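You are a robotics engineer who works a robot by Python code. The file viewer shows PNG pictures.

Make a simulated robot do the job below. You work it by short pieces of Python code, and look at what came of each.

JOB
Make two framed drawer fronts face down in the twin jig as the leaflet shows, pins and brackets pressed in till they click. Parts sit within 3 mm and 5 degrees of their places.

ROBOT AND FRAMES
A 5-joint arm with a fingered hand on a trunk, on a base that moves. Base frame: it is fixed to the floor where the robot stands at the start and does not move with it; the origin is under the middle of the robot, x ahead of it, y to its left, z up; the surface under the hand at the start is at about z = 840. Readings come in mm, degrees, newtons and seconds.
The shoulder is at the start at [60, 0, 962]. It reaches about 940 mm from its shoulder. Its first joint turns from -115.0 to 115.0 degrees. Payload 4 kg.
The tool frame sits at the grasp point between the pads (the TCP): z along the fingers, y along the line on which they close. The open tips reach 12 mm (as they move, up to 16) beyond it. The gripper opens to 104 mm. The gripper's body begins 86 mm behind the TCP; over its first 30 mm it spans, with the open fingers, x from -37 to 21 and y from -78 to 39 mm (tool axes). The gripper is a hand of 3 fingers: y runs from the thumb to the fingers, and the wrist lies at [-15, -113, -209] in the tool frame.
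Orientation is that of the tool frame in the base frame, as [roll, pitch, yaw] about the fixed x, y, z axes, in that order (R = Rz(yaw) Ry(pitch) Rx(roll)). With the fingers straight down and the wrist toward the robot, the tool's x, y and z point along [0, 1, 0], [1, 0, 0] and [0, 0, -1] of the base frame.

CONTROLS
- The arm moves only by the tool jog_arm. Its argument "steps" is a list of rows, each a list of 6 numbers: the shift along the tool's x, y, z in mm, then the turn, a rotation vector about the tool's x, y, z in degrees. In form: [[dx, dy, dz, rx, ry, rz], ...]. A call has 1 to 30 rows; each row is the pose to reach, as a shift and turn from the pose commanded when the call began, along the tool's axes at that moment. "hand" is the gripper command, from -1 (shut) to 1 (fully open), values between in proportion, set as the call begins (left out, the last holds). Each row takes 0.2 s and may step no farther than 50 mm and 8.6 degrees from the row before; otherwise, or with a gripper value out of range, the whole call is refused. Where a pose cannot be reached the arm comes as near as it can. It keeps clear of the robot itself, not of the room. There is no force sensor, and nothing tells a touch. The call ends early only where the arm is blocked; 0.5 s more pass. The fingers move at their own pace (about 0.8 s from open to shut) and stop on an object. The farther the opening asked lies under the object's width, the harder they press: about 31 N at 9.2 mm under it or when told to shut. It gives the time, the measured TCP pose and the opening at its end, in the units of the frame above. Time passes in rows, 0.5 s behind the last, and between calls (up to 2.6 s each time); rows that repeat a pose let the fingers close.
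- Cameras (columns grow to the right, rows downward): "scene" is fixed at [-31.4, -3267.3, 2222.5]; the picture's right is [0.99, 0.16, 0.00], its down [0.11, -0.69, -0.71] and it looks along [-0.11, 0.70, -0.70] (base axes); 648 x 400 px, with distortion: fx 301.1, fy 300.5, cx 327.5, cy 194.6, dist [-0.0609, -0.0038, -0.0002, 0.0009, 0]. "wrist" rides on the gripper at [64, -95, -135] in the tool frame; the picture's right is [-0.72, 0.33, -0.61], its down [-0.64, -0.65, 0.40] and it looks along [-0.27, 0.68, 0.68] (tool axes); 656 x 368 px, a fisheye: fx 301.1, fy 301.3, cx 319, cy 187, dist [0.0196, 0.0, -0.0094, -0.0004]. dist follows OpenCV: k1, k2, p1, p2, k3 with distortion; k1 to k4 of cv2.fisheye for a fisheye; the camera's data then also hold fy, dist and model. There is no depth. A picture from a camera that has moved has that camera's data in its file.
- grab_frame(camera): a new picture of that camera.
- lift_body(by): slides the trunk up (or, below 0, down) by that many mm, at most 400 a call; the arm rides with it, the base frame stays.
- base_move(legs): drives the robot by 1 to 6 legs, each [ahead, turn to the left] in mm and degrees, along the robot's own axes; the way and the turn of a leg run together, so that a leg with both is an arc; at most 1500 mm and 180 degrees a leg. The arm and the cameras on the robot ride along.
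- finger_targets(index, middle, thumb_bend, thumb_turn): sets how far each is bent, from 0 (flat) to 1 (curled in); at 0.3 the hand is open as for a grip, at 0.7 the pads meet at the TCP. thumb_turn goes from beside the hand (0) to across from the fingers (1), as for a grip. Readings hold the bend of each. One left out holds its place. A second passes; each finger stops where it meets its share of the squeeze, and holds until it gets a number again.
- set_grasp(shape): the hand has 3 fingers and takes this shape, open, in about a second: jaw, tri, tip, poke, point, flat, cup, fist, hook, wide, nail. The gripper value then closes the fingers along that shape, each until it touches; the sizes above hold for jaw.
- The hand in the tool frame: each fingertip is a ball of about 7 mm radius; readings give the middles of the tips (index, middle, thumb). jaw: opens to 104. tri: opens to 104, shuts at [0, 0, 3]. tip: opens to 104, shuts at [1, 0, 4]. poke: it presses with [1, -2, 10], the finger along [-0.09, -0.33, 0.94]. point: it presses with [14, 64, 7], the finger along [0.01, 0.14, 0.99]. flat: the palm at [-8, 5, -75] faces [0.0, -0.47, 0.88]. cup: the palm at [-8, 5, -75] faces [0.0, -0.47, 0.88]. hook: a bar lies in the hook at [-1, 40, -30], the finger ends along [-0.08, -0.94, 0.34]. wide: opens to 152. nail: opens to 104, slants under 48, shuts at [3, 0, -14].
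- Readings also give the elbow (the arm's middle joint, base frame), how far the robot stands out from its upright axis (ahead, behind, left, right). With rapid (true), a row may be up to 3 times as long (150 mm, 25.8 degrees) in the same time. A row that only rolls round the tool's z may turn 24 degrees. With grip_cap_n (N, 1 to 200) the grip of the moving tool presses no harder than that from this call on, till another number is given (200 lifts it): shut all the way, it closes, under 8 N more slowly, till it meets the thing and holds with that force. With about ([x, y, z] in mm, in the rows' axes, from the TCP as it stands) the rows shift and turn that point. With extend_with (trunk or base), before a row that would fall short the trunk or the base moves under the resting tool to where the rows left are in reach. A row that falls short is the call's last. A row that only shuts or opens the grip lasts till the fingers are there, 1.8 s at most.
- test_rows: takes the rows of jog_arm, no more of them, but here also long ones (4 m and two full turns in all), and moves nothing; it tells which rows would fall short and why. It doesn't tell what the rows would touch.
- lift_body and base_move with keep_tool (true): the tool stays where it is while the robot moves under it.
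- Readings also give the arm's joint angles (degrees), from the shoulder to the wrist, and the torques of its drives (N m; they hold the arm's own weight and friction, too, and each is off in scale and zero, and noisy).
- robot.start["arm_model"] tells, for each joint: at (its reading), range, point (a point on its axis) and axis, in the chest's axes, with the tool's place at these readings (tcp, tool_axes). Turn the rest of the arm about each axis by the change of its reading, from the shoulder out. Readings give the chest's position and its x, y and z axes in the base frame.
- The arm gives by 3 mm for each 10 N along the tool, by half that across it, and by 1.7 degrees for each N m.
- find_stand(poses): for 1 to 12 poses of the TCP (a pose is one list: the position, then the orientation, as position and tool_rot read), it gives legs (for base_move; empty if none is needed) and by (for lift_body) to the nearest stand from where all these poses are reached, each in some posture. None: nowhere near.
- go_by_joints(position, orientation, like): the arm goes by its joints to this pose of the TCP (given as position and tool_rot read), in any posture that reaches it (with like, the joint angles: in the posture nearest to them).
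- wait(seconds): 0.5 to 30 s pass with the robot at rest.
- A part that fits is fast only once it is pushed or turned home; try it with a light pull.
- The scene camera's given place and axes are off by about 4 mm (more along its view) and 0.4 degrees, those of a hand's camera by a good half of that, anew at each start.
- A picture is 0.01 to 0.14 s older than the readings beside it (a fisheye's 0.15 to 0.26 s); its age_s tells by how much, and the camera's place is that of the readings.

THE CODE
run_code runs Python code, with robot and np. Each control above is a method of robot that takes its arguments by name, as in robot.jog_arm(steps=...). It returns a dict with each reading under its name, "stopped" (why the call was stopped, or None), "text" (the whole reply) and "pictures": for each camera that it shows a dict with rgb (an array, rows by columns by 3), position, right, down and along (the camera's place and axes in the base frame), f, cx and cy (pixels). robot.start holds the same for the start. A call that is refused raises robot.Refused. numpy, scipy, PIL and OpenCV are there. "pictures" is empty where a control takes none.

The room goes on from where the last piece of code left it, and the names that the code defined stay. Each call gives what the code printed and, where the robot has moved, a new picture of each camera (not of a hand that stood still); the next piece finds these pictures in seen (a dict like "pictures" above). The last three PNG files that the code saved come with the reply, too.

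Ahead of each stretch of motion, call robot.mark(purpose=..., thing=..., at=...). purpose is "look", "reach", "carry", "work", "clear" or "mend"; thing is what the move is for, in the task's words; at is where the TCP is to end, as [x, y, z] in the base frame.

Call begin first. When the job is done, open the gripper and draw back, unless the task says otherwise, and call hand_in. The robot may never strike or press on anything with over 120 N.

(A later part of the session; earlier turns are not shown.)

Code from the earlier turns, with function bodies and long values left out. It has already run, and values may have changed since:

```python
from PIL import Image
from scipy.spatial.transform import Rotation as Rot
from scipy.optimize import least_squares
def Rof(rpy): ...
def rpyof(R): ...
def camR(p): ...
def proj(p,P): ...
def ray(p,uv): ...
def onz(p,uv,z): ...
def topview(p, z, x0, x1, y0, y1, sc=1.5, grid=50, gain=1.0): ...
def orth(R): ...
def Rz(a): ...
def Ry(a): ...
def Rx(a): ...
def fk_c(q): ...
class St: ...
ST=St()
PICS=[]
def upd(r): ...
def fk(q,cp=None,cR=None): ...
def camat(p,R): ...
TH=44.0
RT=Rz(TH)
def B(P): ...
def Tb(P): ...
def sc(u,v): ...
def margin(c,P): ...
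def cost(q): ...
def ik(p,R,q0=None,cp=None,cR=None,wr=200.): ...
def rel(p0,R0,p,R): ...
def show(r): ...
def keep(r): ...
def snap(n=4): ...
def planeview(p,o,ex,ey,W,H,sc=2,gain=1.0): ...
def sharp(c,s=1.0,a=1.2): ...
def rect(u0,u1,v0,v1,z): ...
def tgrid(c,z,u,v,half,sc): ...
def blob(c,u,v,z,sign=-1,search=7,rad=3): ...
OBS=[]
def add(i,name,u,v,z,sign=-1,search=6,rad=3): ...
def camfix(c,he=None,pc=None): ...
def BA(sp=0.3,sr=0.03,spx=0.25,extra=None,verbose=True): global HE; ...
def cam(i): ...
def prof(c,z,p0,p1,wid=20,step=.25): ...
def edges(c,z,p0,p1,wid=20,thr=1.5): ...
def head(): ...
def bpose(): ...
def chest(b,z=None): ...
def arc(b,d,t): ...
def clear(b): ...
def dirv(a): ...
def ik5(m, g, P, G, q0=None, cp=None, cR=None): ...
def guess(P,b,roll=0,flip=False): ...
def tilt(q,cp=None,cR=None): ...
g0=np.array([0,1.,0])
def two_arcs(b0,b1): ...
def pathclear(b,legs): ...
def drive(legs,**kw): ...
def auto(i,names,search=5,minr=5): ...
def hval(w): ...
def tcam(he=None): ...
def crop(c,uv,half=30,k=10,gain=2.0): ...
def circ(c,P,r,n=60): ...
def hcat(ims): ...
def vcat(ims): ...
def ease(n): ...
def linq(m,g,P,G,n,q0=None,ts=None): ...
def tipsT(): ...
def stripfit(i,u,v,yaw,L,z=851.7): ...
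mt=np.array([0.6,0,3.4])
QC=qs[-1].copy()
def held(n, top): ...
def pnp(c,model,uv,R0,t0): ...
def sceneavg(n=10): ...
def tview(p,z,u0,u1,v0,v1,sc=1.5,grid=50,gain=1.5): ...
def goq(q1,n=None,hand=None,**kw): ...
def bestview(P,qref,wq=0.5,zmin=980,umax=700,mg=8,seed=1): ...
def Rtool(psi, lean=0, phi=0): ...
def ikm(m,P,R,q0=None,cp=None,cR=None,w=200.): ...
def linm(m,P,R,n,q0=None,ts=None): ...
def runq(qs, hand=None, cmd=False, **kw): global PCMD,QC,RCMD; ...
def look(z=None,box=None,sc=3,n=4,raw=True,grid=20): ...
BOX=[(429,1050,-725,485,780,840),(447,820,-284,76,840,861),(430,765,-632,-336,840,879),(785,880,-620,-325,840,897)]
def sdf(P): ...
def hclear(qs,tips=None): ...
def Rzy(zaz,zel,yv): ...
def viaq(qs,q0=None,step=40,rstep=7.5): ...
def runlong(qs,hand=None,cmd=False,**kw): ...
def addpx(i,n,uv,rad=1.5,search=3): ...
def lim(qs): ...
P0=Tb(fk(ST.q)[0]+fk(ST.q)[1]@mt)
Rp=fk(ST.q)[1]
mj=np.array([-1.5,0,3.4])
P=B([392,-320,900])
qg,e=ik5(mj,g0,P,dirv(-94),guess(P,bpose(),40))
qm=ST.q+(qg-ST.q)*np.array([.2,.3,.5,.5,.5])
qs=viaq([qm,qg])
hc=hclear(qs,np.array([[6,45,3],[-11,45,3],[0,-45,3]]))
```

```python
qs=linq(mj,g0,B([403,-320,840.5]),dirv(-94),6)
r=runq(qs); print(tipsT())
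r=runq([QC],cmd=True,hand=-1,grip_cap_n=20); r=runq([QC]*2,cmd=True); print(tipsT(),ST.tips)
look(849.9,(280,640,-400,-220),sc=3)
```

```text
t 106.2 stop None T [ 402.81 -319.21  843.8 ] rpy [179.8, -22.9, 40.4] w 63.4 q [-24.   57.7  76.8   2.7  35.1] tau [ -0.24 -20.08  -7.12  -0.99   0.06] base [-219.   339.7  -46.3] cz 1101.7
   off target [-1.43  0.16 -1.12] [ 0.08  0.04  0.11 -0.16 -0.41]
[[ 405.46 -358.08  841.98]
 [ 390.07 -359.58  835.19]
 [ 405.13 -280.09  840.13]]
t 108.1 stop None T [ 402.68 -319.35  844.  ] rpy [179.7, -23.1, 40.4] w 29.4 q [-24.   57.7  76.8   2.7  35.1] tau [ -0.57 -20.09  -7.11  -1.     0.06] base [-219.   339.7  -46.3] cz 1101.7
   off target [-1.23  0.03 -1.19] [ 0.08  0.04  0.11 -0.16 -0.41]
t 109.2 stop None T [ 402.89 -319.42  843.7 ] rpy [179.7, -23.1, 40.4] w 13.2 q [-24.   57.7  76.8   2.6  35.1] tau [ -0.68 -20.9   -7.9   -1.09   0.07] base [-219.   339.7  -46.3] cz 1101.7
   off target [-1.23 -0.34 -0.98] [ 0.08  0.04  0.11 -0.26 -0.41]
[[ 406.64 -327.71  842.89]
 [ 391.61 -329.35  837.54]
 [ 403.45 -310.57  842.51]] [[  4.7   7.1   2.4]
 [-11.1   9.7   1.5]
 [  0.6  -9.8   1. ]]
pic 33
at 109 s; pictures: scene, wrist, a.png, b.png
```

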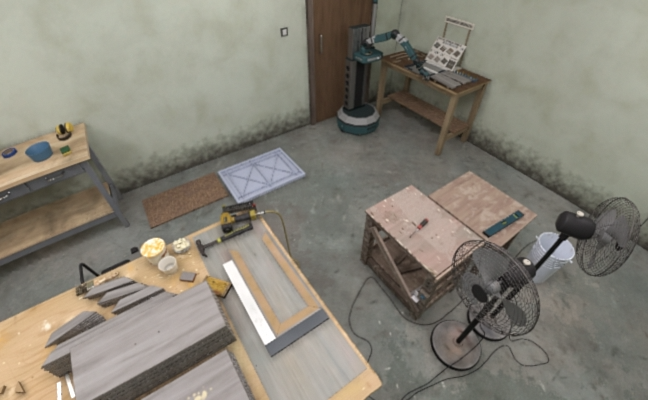

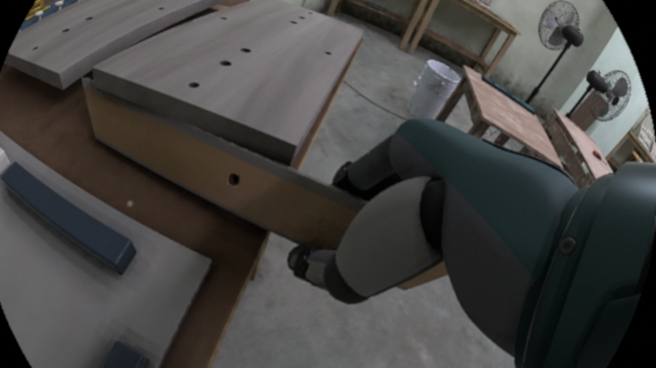

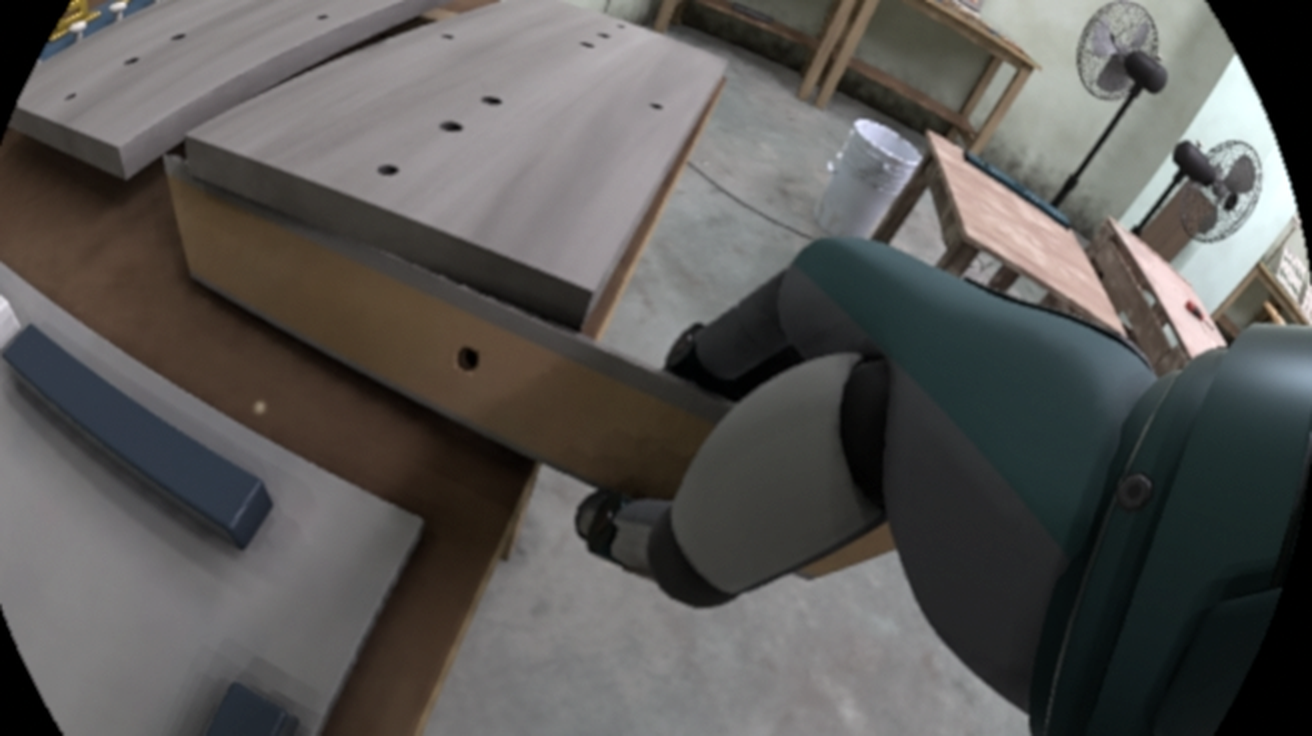

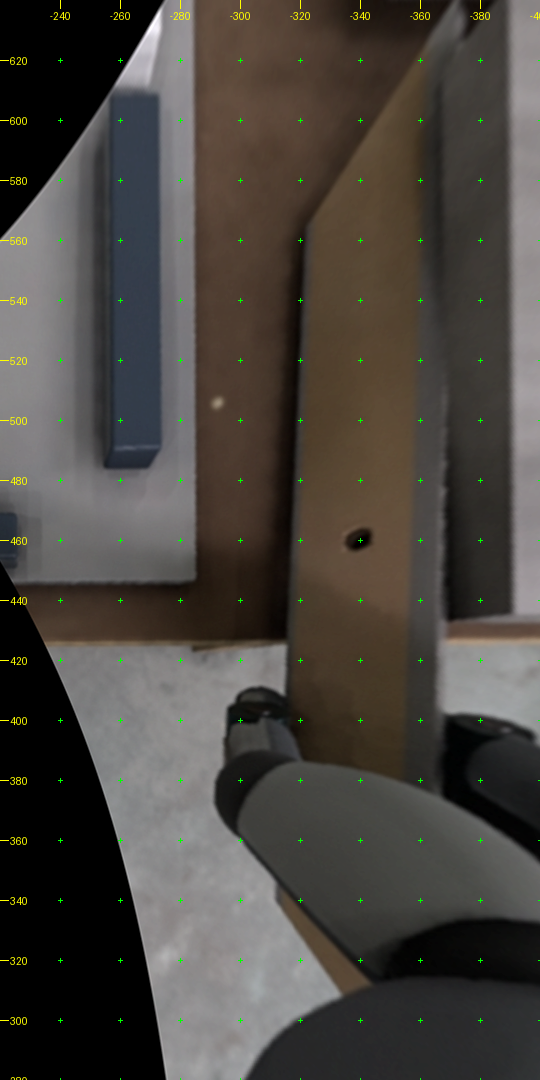

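```python
c=PICS[33]
hcat([crop(c,(88,82),16,12,3.)[0],crop(c,(97,136),16,12,3.)[0],crop(c,(404,286),16,12,3.)[0]]).save('a.png')
crop(c,(330,225),65,9,3.2)[0].save('b.png')
mod=np.array([[18,146,0],[-18,110,0],[0,0,0],[-18,-110,0.]])
uv=np.array([[166,157],[192,272],[468,359],[810,577]])/2-.25
t,Rs,e=pnp(cam(33),mod,uv,Rz(TH-94)@Ry(-60),B([455,-322,858])); print(Tb(t),rpyof(RT.T@Rs),e)
print('tips in strip frame',(B(tipsT())-t)@Rs)
CORN=np.array([[18,146,0],[18,146,-9],[-18,110,0],[-18,110,-9],[18,-146,0],[18,-146,-9],[-18,-110,0],[-18,-110,-9.]])
print(Tb(t+CORN@Rs.T))
auto(32,['pnL','pnb1','pnb2','pnN','pfL','pfb1']); auto(33,['pnL','pnb1','pnb2','pnN','pfL','pfb1'])
```

```text
[ 454.37 -325.65  868.62] [ -4.47 -51.72 -90.59] [ 0.2  -1.75 -0.03  2.82  0.25 -1.38 -0.39  0.43]
tips in strip frame [[-18.61 -46.16 -21.61]
 [-21.7  -60.76 -27.48]
 [-29.51 -50.55  -8.71]]
[[ 599.71 -347.22  875.7 ]
 [ 598.94 -354.25  870.14]
 [ 564.07 -322.35  849.18]
 [ 563.3  -329.38  843.62]
 [ 308.8  -326.38  889.79]
 [ 308.02 -333.42  884.24]
 [ 344.89 -306.65  859.8 ]
 [ 344.12 -313.68  854.24]]
pnL [ 0.16 -1.53] 37.3 | pnb1 [ 0.32 -1.96] 37.0 | pnb2 [ 0.54 -2.29] 35.8 | pnN [ 0.05 -2.99] 31.3 | pfL [ 2.78 -1.51] 22.4 | pfb1 [ 2.91 -2.44] 22.2 | 
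pnL [-3.23  0.03] 9.6 | pnb1 weak 1.0289383
pnb2 weak 0.17318726
pnN weak 0.6405716
pfL [ 1.02 -1.47] 16.2 | pfb1 [ 1.42 -1.95] 19.9 |
at 109 s; pictures: a.png, b.png
```

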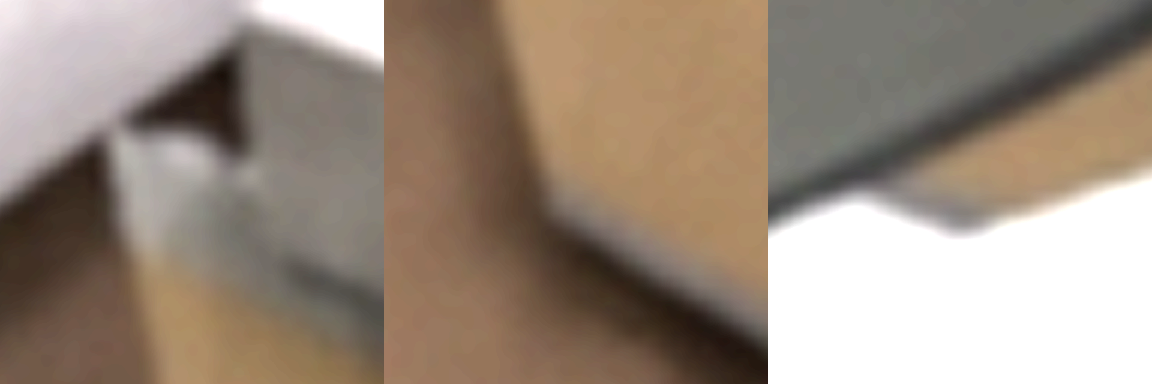

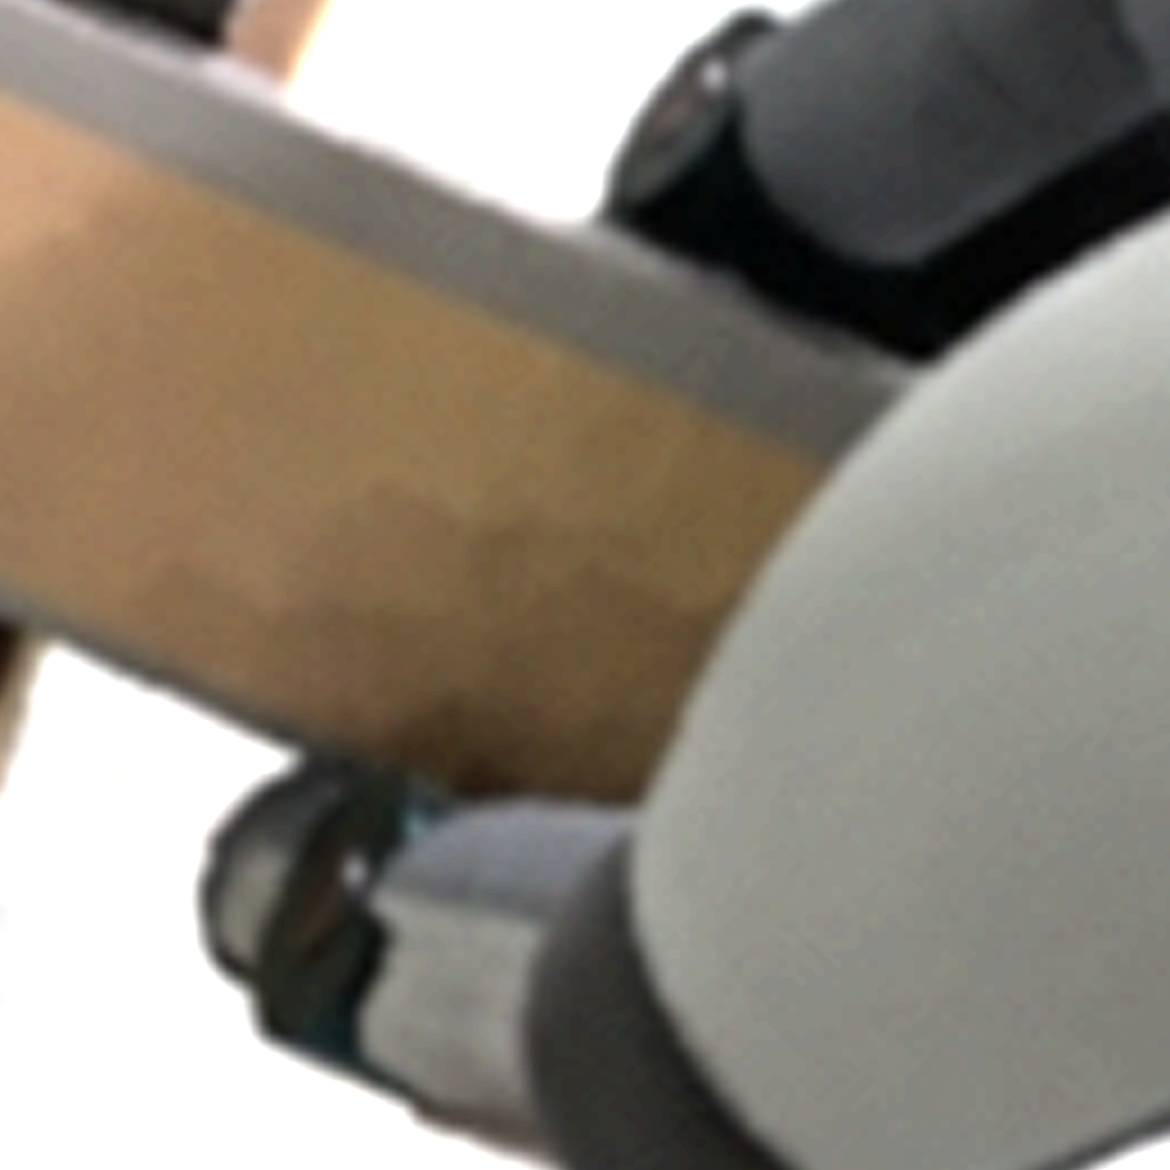

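```python
OBS[:]=[o for o in OBS if not(o[0]==33 and o[1]=='pnL')]
robot.mark(purpose='carry',thing='long strip, far side of the near bay',at=[float(x) for x in B([560,-155,860])])
q1=linq(mj,g0,B([403,-308,846]),dirv(-94),2)
q2=linq(mj,g0,B([440,-290,915]),dirv(-94),6,q0=q1[-1])
r=runq(q1+q2); print(ST.tips)
look()
```

```text
t 111.4 stop None T [ 440.51 -290.83  919.3 ] rpy [-179.6, -27.2, 39.6] w 2.7 q [-27.6  47.8  82.8   4.9  40.6] tau [ -0.74 -19.85  -7.37  -1.16   0.1 ] base [-219.   339.7  -46.3] cz 1101.7
   off target [ 0.39 -0.43  0.97] [-0.01  0.03 -0.32  0.49  0.24]
[[  5.9   4.    3.3]
 [-10.8   2.8   0.9]
 [ -0.5  -4.4   0.8]]
pic 34
at 111 s; pictures: scene, wrist, a.png
```

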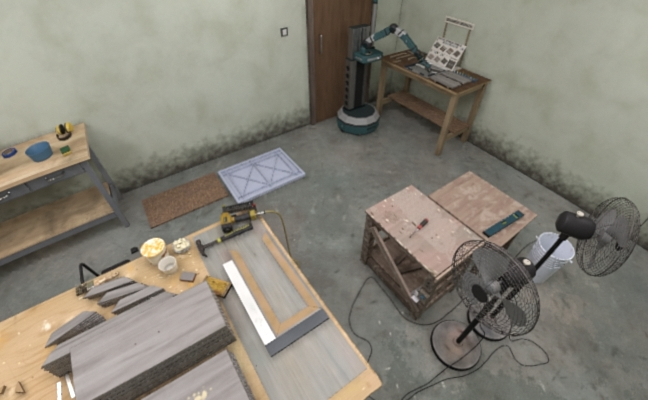

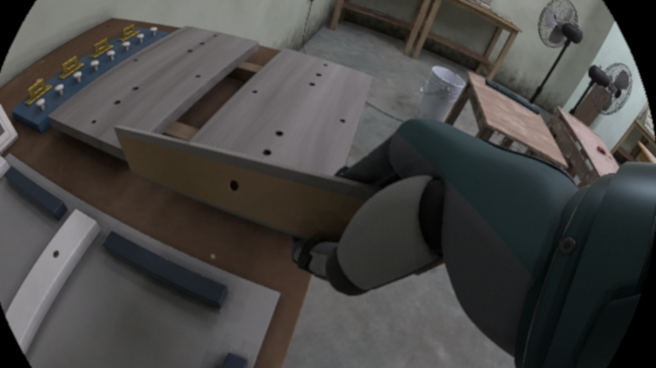

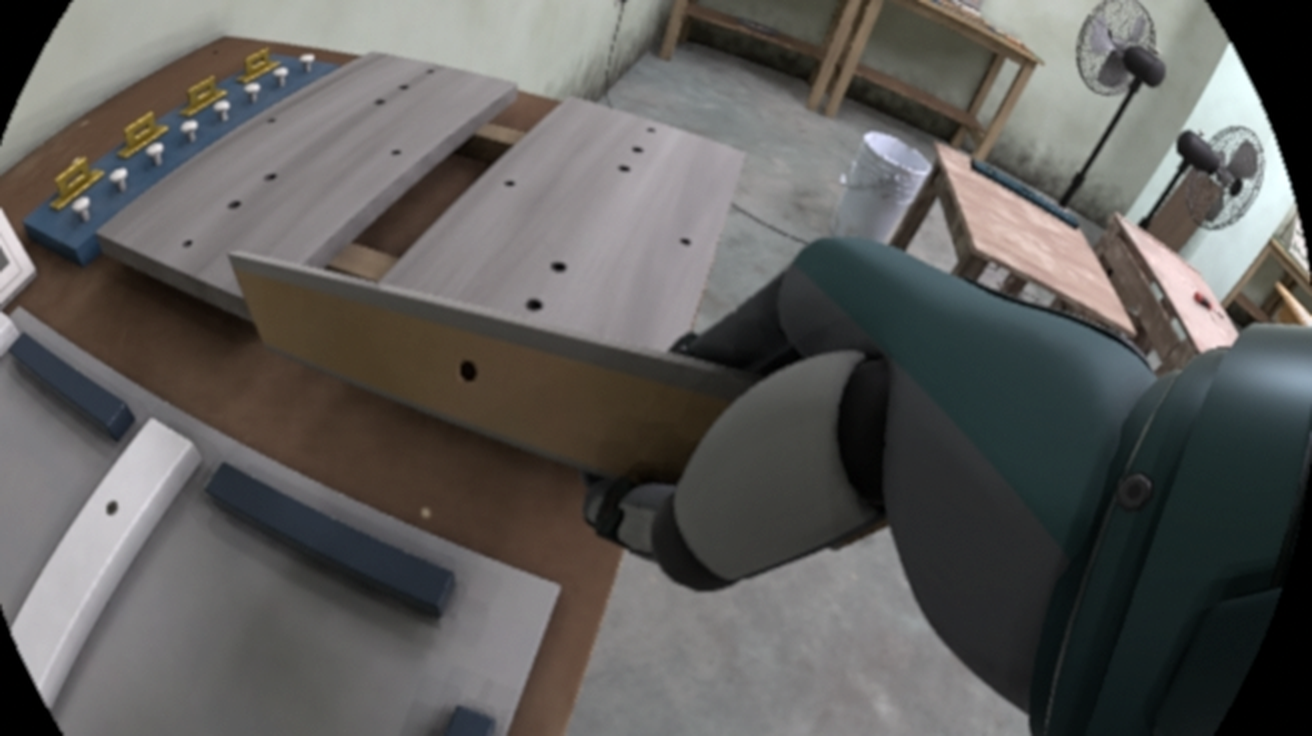

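```python
c=PICS[34]
hcat([crop(c,(118,130),16,12,3.)[0],crop(c,(132,172),16,12,3.)[0],crop(c,(420,270),20,10,4.)[0]]).save('a.png')
crop(c,(330,225),65,9,3.5)[0].save('b.png')
def fitheld(i,pts,lines,R0,t0):
    # pts: (model, uv); lines: (model point a, model point b, [uv on the edge])
    c=cam(i)
    def f(x):
        R=Rot.from_rotvec(x[3:]).as_matrix()@R0; t=t0+x[:3]; r=[]
        for m,uv in pts: r+=list(proj(c,t+R@np.array(m,float))-(np.array(uv)/2-.25))
        for a,b,uvs in lines:
            n=np.cross(t+R@np.array(a,float)-c['position'],t+R@np.array(b,float)-c['position']); n/=np.linalg.norm(n)
            r+=list(ray(c,np.array(uvs)/2-.25)@n*301)
        return np.array(r)
    r=least_squares(f,np.zeros(6)); return t0+r.x[:3],Rot.from_rotvec(r.x[3:]).as_matrix()@R0,r.fun
t,Rs,e=fitheld(34,[([18,146,0],(230,255)),([-18,110,0],(265,346)),([0,0,0],(468,371))],
   [([18,146,0],[18,-146,0],[(500,325),(690,370)]),([-18,110,0],[-18,-110,0],[(420,412),(580,473)])],Rz(TH-94)@Ry(-60),B([490,-295,940]))
print(Tb(t),rpyof(RT.T@Rs),e); print('tips in strip frame',(B(tipsT())-t)@Rs); print(Tb(t+CORN@Rs.T))
```

```text
[ 495.92 -307.39  927.97] [-28.14 -54.08 -76.2 ] [ 0.26 -0.99 -0.05  1.48 -0.56  0.84  1.47 -0.9  -0.07  0.87]
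tips in strip frame [[-20.94 -46.34  -8.53]
 [-28.95 -60.21 -13.99]
 [-27.4  -53.47  -3.5 ]]
[[ 636.77 -341.08  902.16]
 [ 634.18 -348.33  897.5 ]
 [ 597.62 -314.79  882.96]
 [ 595.03 -322.05  878.31]
 [ 360.1  -294.21  982.94]
 [ 357.52 -301.47  978.28]
 [ 389.18 -279.48  943.82]
 [ 386.59 -286.74  939.17]]
at 111 s; pictures: a.png, b.png
```

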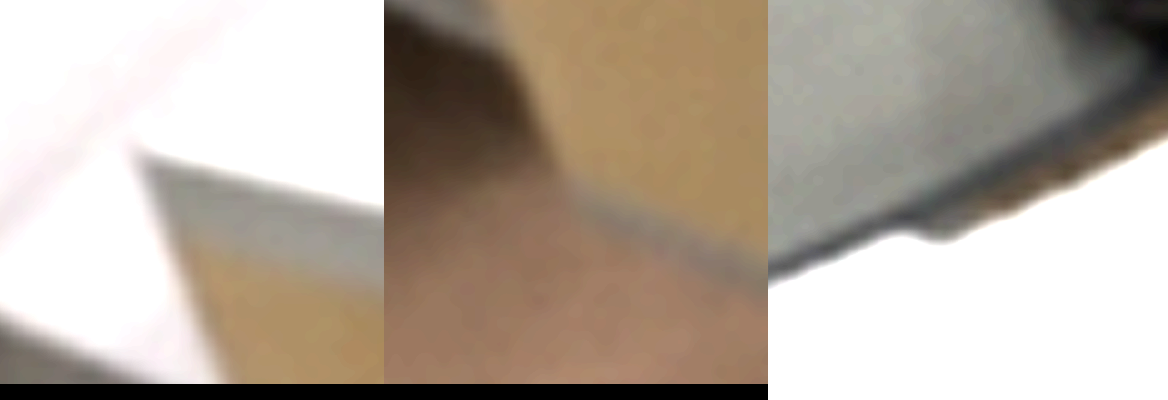

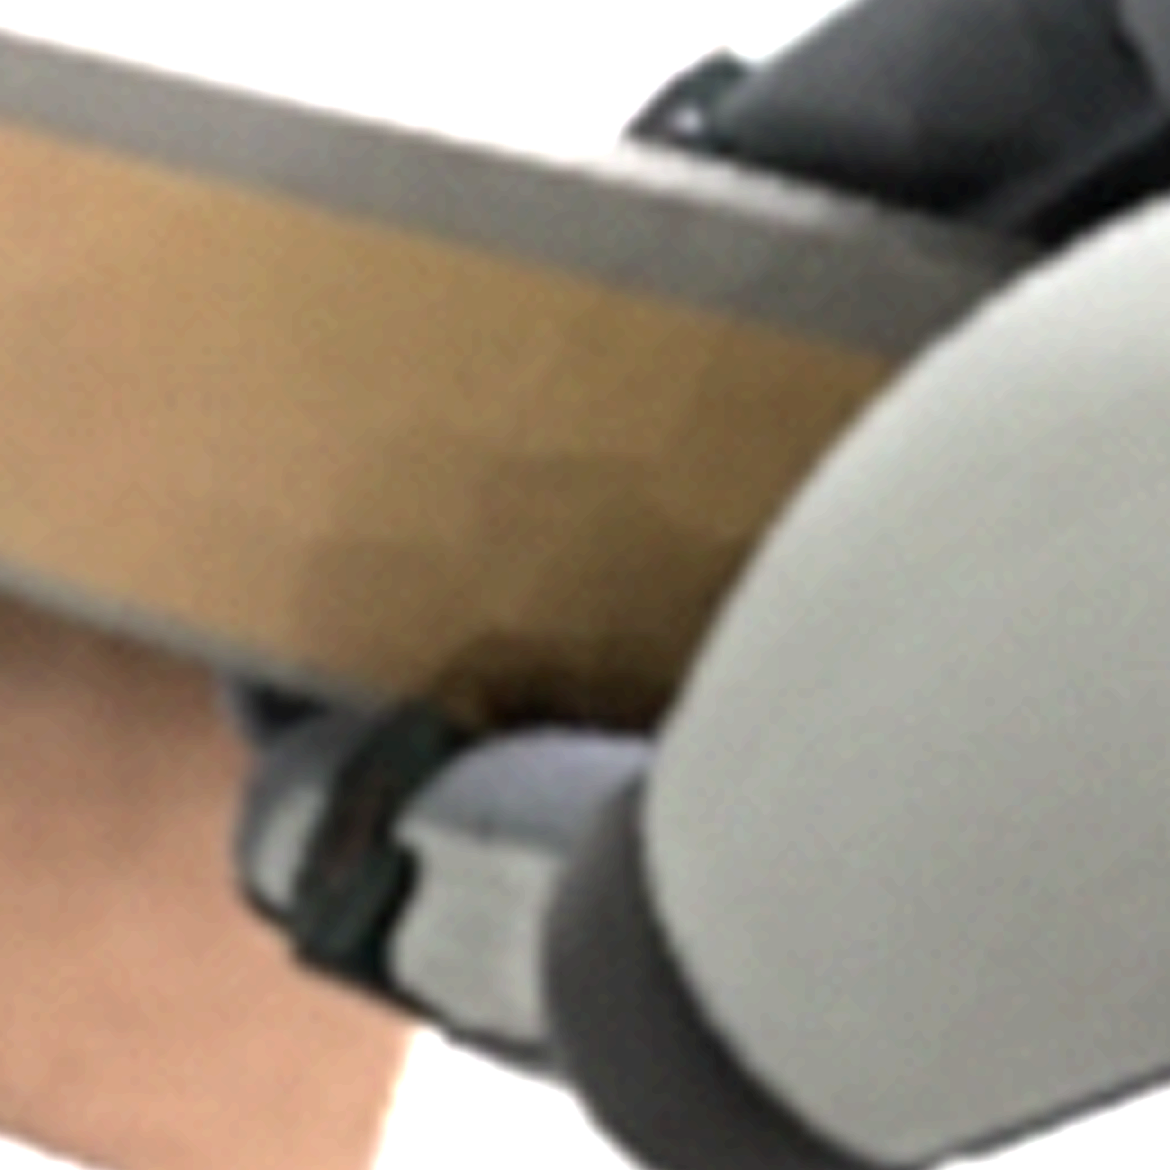

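```python
p,R=fk(ST.q); HP,HR=R.T@(t-p),R.T@Rs; ell=HR[:,1]; print(ell,ell@[0,.6018,.7986])
def dir3(az,el): return dirv(az)*np.cos(np.radians(el))+[0,0,np.sin(np.radians(el))]
def srol(q): 
    Rs=fk(q)[1]@HR; return np.degrees(np.arcsin(Rs[2,0])),np.degrees(np.arcsin(Rs[2,1]))
qa,e=ik5(mj,ell,B([475,-250,945]),dir3(-12,0)); print(qa,e,srol(qa),tilt(qa))
qb,e=ik5(mj,ell,B([530,-100,955]),dir3(0,2),qa); print(qb,e,srol(qb),tilt(qb))
qs=viaq([qa,qb],step=30,rstep=5); print(hclear(qs))
r=runq(qs); print(ST.tips)
look()
```

```text
[0.73 0.09 0.68] 0.6003933516569088
[-31.41  42.4   99.66 -23.84  48.67] 5.684341886080801e-13 (np.float64(66.57980404872771), np.float64(1.2697722227870096e-14)) 43.285585860140785
[-42.94  33.5  118.89 -38.01  47.75] 6.821210263296962e-13 (np.float64(69.85070007198694), np.float64(1.99999999999984)) 45.70407157075803
[(49, 9), (53, 9), (60, 9), (68, 9), (73, 9), (76, 9), (79, 9), (81, 9), (83, 9), (83, 9), (82, 9)]
t 114.3 stop None T [ 528.76 -100.11  956.9 ] rpy [160.6, -42.4, 62.4] w 0.0 q [-42.9  33.7 119.  -38.7  47.6] tau [ -1.02 -14.61  -5.93  -1.23   0.13] base [-219.   339.7  -46.3] cz 1101.7
   off target [-0.24 -0.4  -0.5 ] [ 0.04  0.2   0.11 -0.69 -0.15]
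[[  8.3   1.8   2.9]
 [-11.3   1.3   1.9]
 [ -1.   -2.4   0.1]]
pic 35
at 114 s; pictures: scene, wrist, a.png
```

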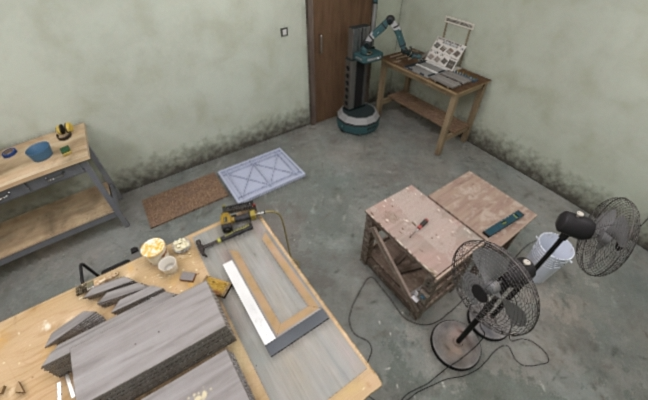

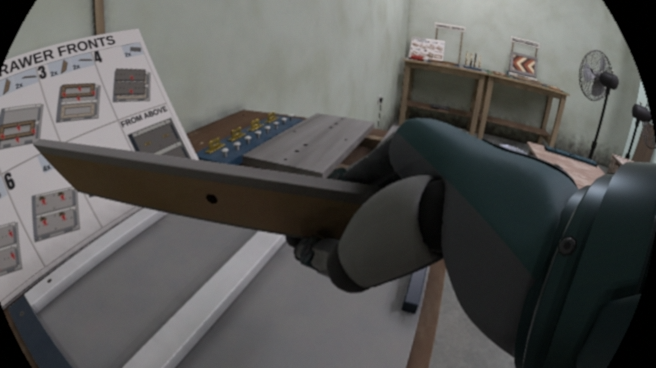

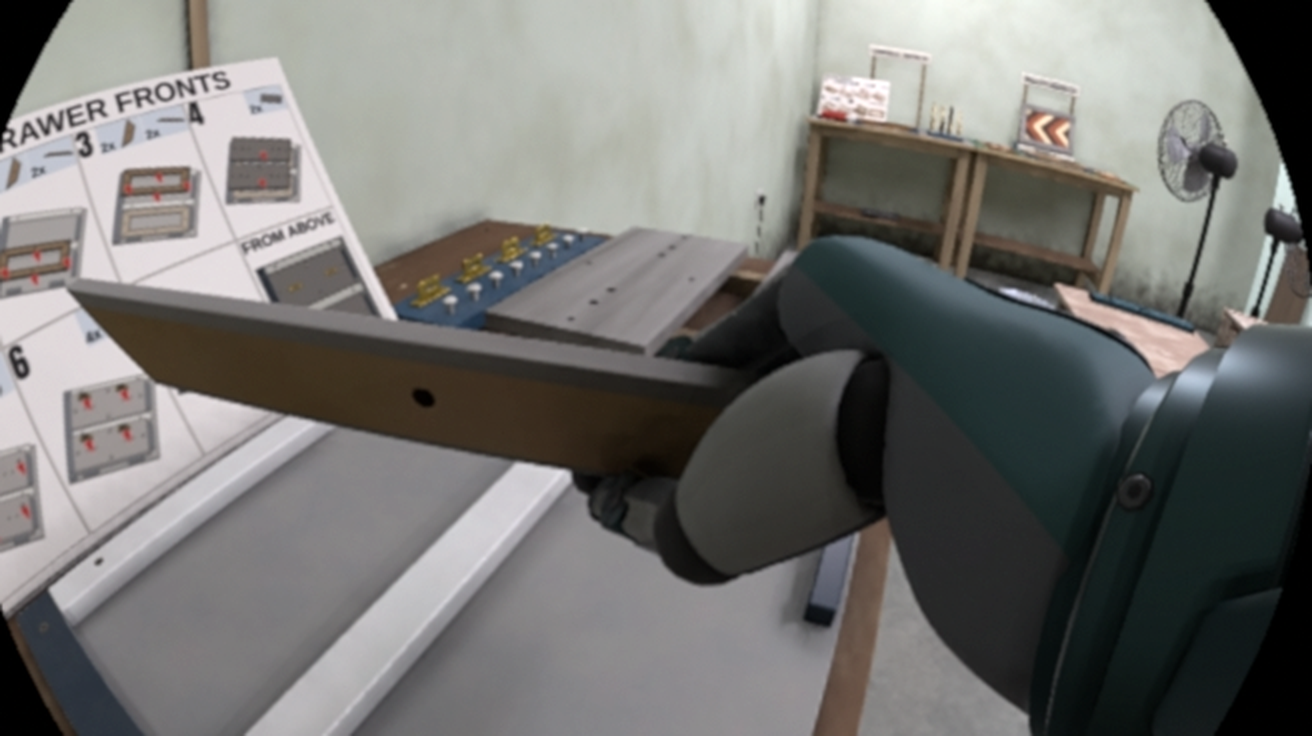

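```python
p,R=fk(ST.q)
t,Rs,e=fitheld(35,[([18,146,0],(68,287)),([-18,110,0],(158,382)),([0,0,0],(424,397))],
   [([18,146,0],[18,-146,0],[(400,343),(690,387)]),([-18,110,0],[-18,-110,0],[(330,421),(560,468)])],R@HR,p+R@HP)
print(Tb(t),rpyof(RT.T@Rs),e,'axis',Tb(Rs[:,1]),'outer',Tb(Rs[:,0])); print('tips in strip frame',(B(tipsT())-t)@Rs); print(Tb(t+CORN@Rs.T)); print(R.T@Rs[:,1],R.T@Rs[:,1]@[0,.6018,.7986])
crop(PICS[35],(330,225),65,9,3.5)[0].save('b.png')
```

```text
[574.76 -75.37 991.44] [145.85 -78.26 143.33] [-0.2  -0.    0.35 -0.01 -0.13  0.14  0.76 -0.47 -0.69  0.49] axis [0.94 0.34 0.11] outer [-0.16  0.12  0.98]
tips in strip frame [[-25.63 -47.42  -5.81]
 [-36.13 -63.73  -2.84]
 [-29.16 -55.56  -0.06]]
[[ 708.34  -24.2  1025.74]
 [ 711.18  -32.61 1027.25]
 [ 680.56  -40.66  986.38]
 [ 683.39  -49.06  987.89]
 [ 435.29 -122.16  992.39]
 [ 438.12 -130.57  993.9 ]
 [ 474.83 -114.46  961.25]
 [ 477.66 -122.86  962.77]]
[ 0.81 -0.22  0.54] 0.30389826174339457
at 114 s; pictures: b.png
```

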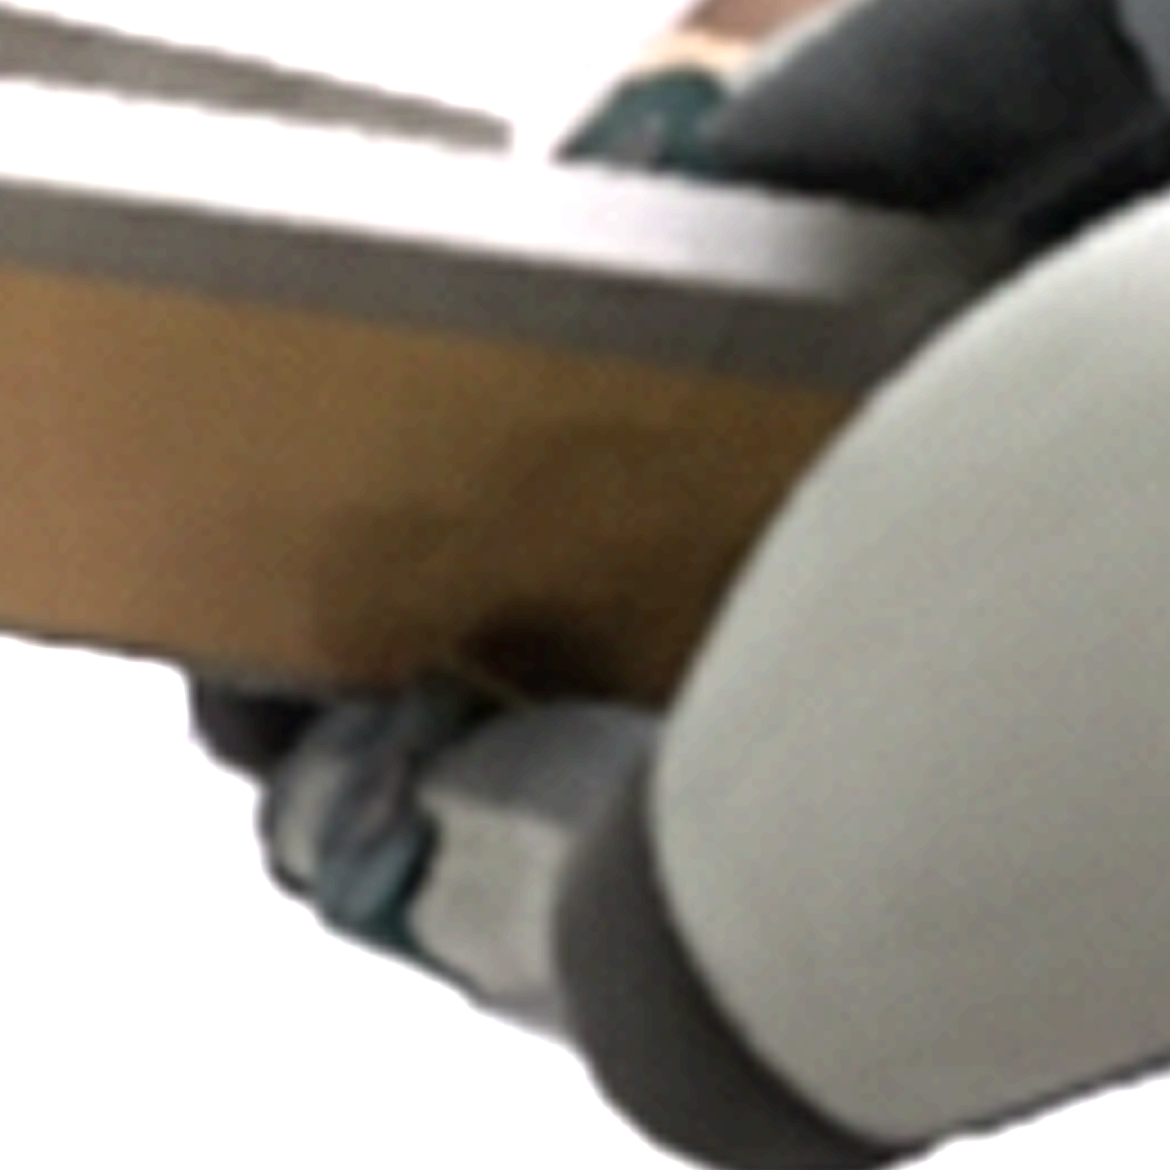

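```python
q=ST.q.copy(); q1=q.copy(); q1[0]=-93
# draw in a little with the same wrist attitude
p1,R1=fk(q1); sh=ST.cp+ST.cR@[60,0,0]; d=p1-sh; d[2]=0; p1=sh+d*530/np.linalg.norm(d); p1[2]=945
q1=ik(p1,R1,q1)[0]; print(q1,Tb(fk(q1)[0]))
qs=[q+(q1-q)*t for t in ease(16)]; print(hclear(qs))
r=runq(qs); i=look(raw=False); hcat([Image.fromarray(PICS[35]['rgb']),Image.fromarray(PICS[i]['rgb'])]).save('a.png')
legs=two_arcs(bpose(),np.array([150,-385,-64.])); print(legs,pathclear(bpose(),legs))
```

```text
[-92.4   27.61 137.24 -50.86  47.35] [607.16 391.28 945.  ]
[(80, 9), (79, 9), (79, 9), (78, 9), (76, 9), (75, 9), (75, 9), (93, 9), (92, 9), (91, 9), (90, 9), (90, 9), (89, 9), (89, 9), (88, 9), (88, 9)]
t 117.9 stop None T [607.59 391.51 948.8 ] rpy [160.4, -42.3, 111.9] w 0.0 q [-92.4  27.2 137.3 -50.5  47.6] tau [ -1.02 -12.34  -4.33  -1.28   0.08] base [-219.   339.7  -46.3] cz 1101.7
   off target [0.03 0.08 2.37] [ 0.   -0.41  0.06  0.36  0.25]
pic 36
[[397.3141598247149, -2.0704829843630144], [397.3141598247149, 28.525160103318186]] (np.float64(26.840467587243268), array([ 150., -385.,  -64.]))
at 118 s; pictures: scene, wrist, a.png
```

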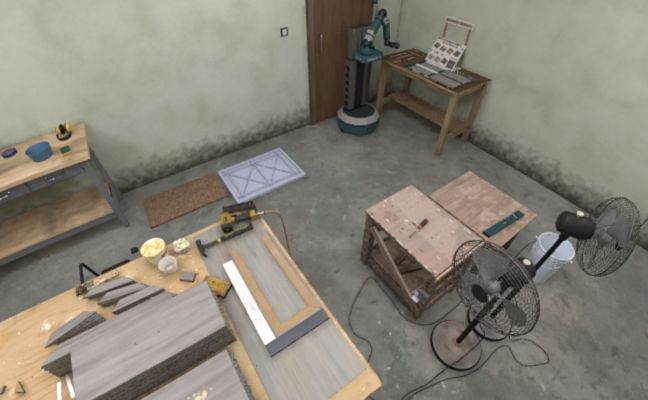

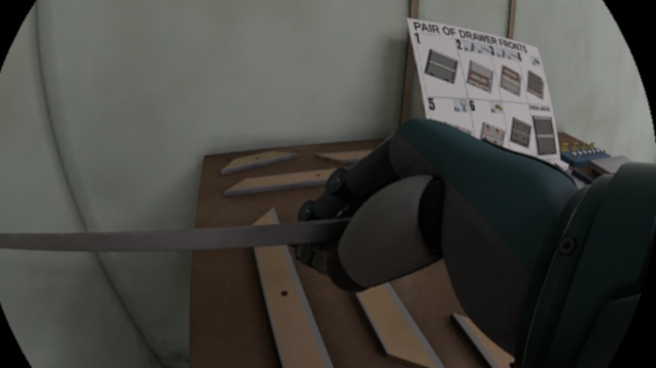

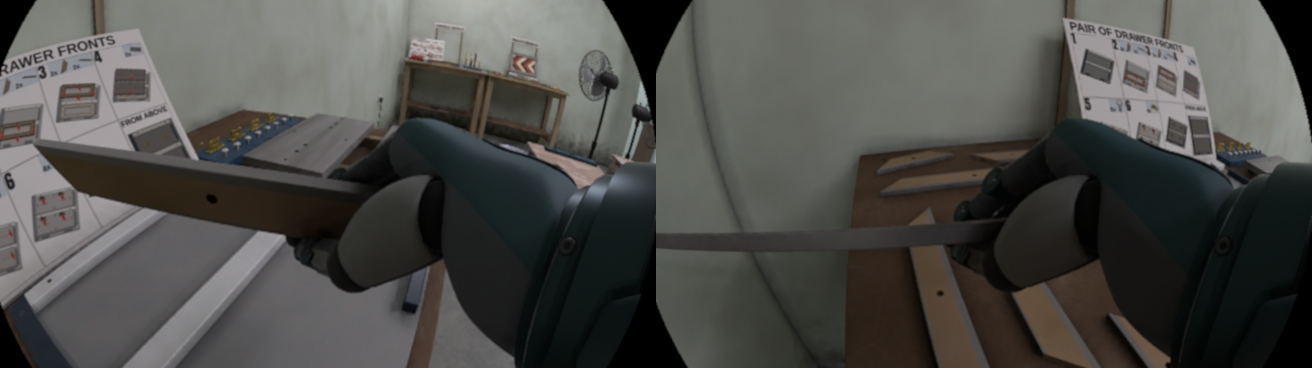

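```python
c=PICS[36]; g=c['rgb'].astype(float).mean(2)
crop(c,(180,235),180,3.6,2.5)[0].crop((0,430,1296,860)).save('a.png')
crop(c,(330,225),65,9,3.5)[0].save('b.png')
p,R=fk(ST.q); tc=tcam()
for x,y0,y1 in ((10,233.5,247.5),(80,232.5,251),(150,231,251),(250,226,247),(330,220.5,239.5)):
    a,b=ray(tc,[[x,y0],[x,y1]]); d=9/np.linalg.norm(a-b); P=tc['position']+d*(a+b)/2; print(x,round(d),P,Tb(p+R@P))
```

```text
10 233 [ 152.18 -100.16   79.83] [614.25 588.87 969.76]
80 165 [100.08 -72.35  22.81] [590.42 511.14 981.15]
150 144 [ 71.24 -53.59   1.49] [585.51 470.97 981.15]
250 131 [ 38.49 -32.66 -24.38] [578.72 424.78 982.23]
330 143 [  9.83  -9.86 -35.18] [582.81 387.33 976.04]
at 118 s; pictures: a.png, b.png
```

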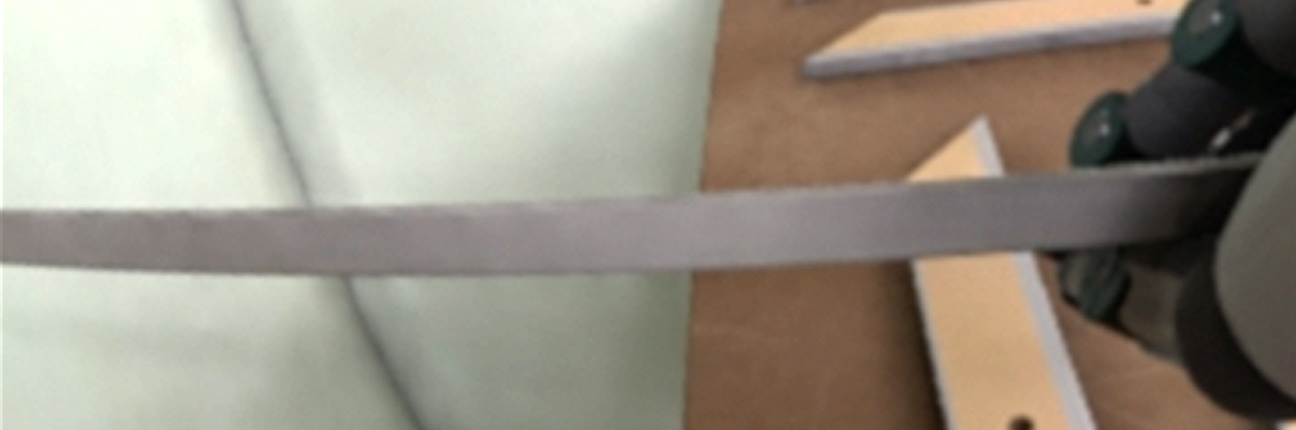

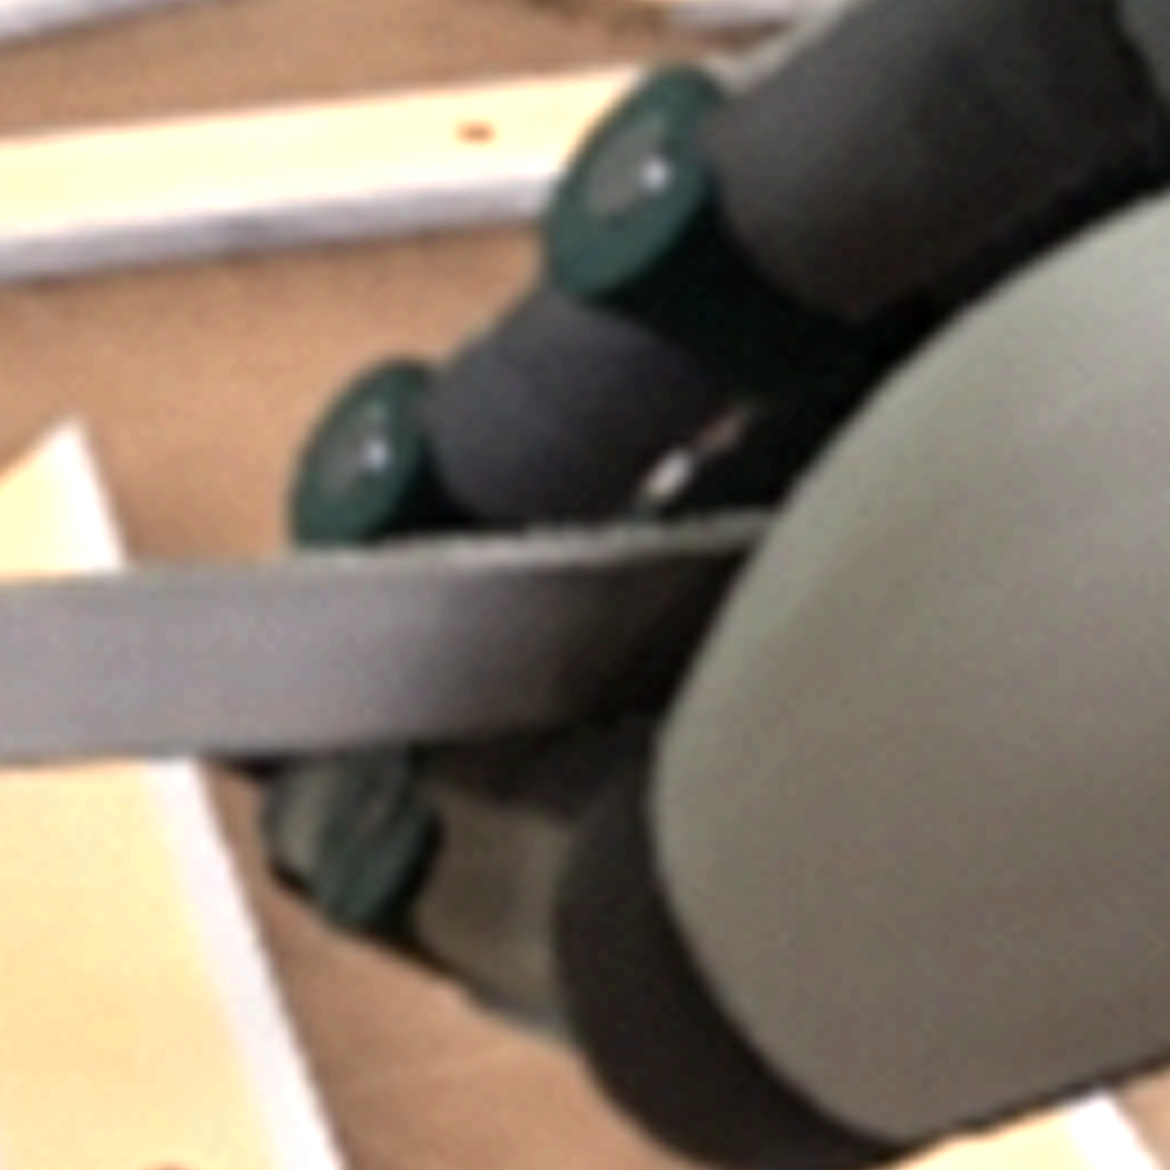

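```python
r=drive([[610,0]]); print(ST.tips)
i=look(raw=True)
```

```text
t 121.2 stop None T [ 603.76 -219.38  947.7 ] rpy [160.6, -42.3, 111.7] w 0.0 q [-92.4  27.2 137.1 -50.4  47.6] tau [ -0.52 -12.11  -4.36  -1.32   0.08] base [ 205.8 -102.8  -46.4] cz 1101.4
planned [  75.5  -212.82  -90.45] got [  75.14 -212.83  -90.52] clear 26.840467587243268
[[  8.3   1.8   2.9]
 [-11.3   1.3   1.9]
 [ -1.   -2.4   0.1]]
pic 37
at 121 s; pictures: scene, wrist, a.png
```

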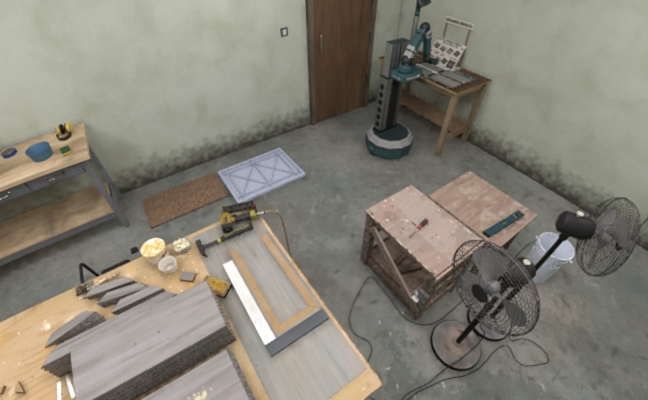

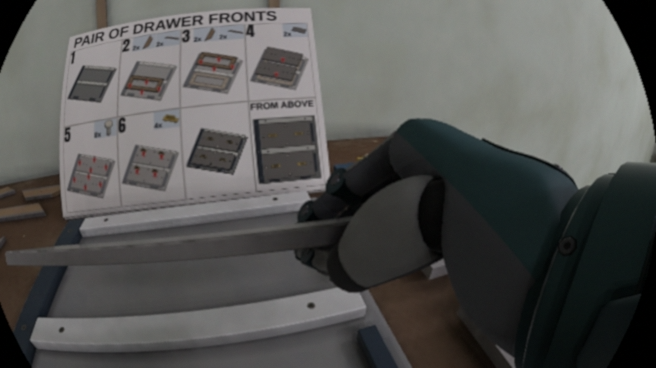

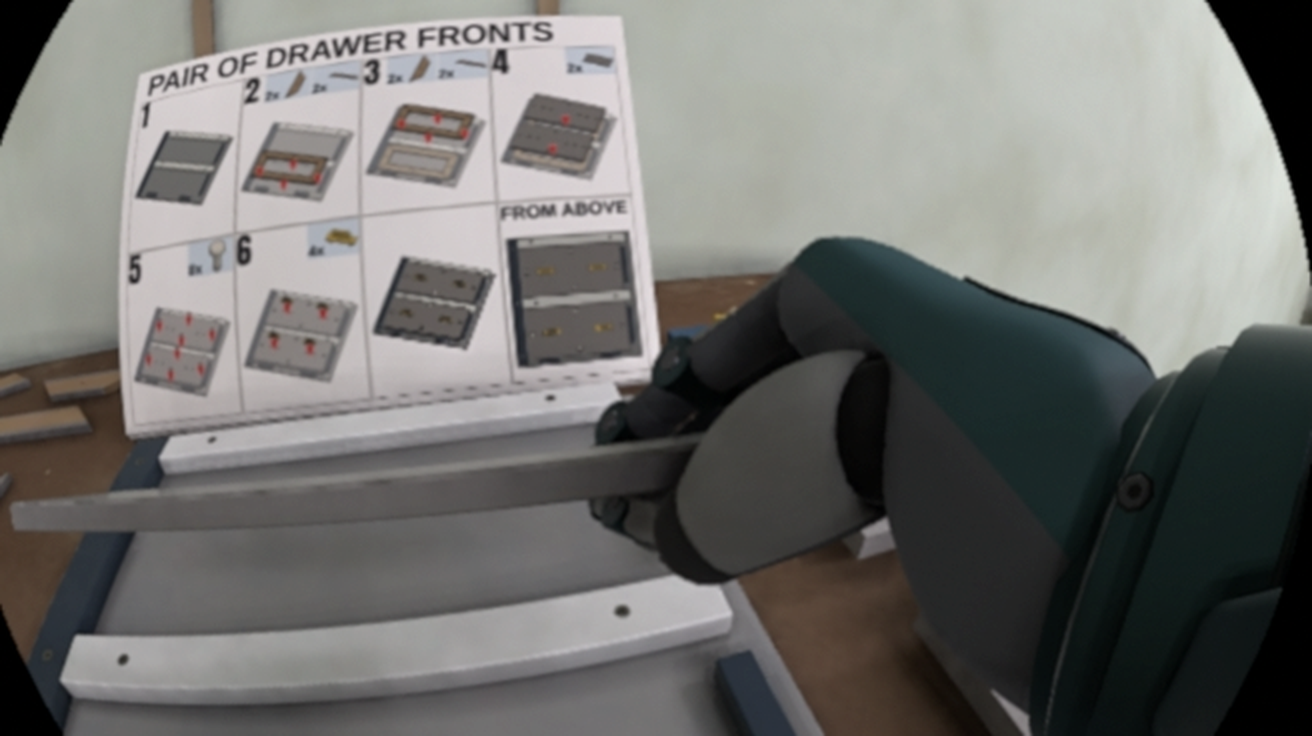

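```python
c=PICS[37]
crop(c,(180,240),180,3.6,2.)[0].crop((0,480,1296,830)).save('a.png')
p,R=fk(ST.q); tc=tcam()
PP=[]
for x,y0,y1 in ((7,251.5,264.5),(80,246,265),(150,241.5,262),(250,231.5,252.5),(330,221.5,241.5)):
    a,b=ray(tc,[[x,y0],[x,y1]]); d=9/np.linalg.norm(a-b); P=tc['position']+d*(a+b)/2; PP.append(P); print(x,round(d),P,Tb(p+R@P))
PP=np.array(PP); ell=np.linalg.svd(PP-PP.mean(0))[2][0]; ell*=np.sign(ell[0]); print(ell,Tb(R@ell),ell@[0,.6018,.7986])
```

```text
7 251 [ 153.12 -111.57   98.44] [612.1   -5.98 955.18]
80 160 [ 95.14 -77.86  20.08] [ 579.42 -100.9   978.83]
150 141 [ 68.22 -58.16  -0.66] [ 576.06 -140.03  979.96]
250 131 [ 37.07 -34.42 -23.71] [ 573.43 -185.38  980.83]
330 136 [ 12.16 -14.61 -40.03] [ 573.14 -221.14  980.26]
[ 0.64 -0.44  0.63] [ 0.18  0.98 -0.11] 0.23861124231722736
at 121 s; pictures: a.png
```

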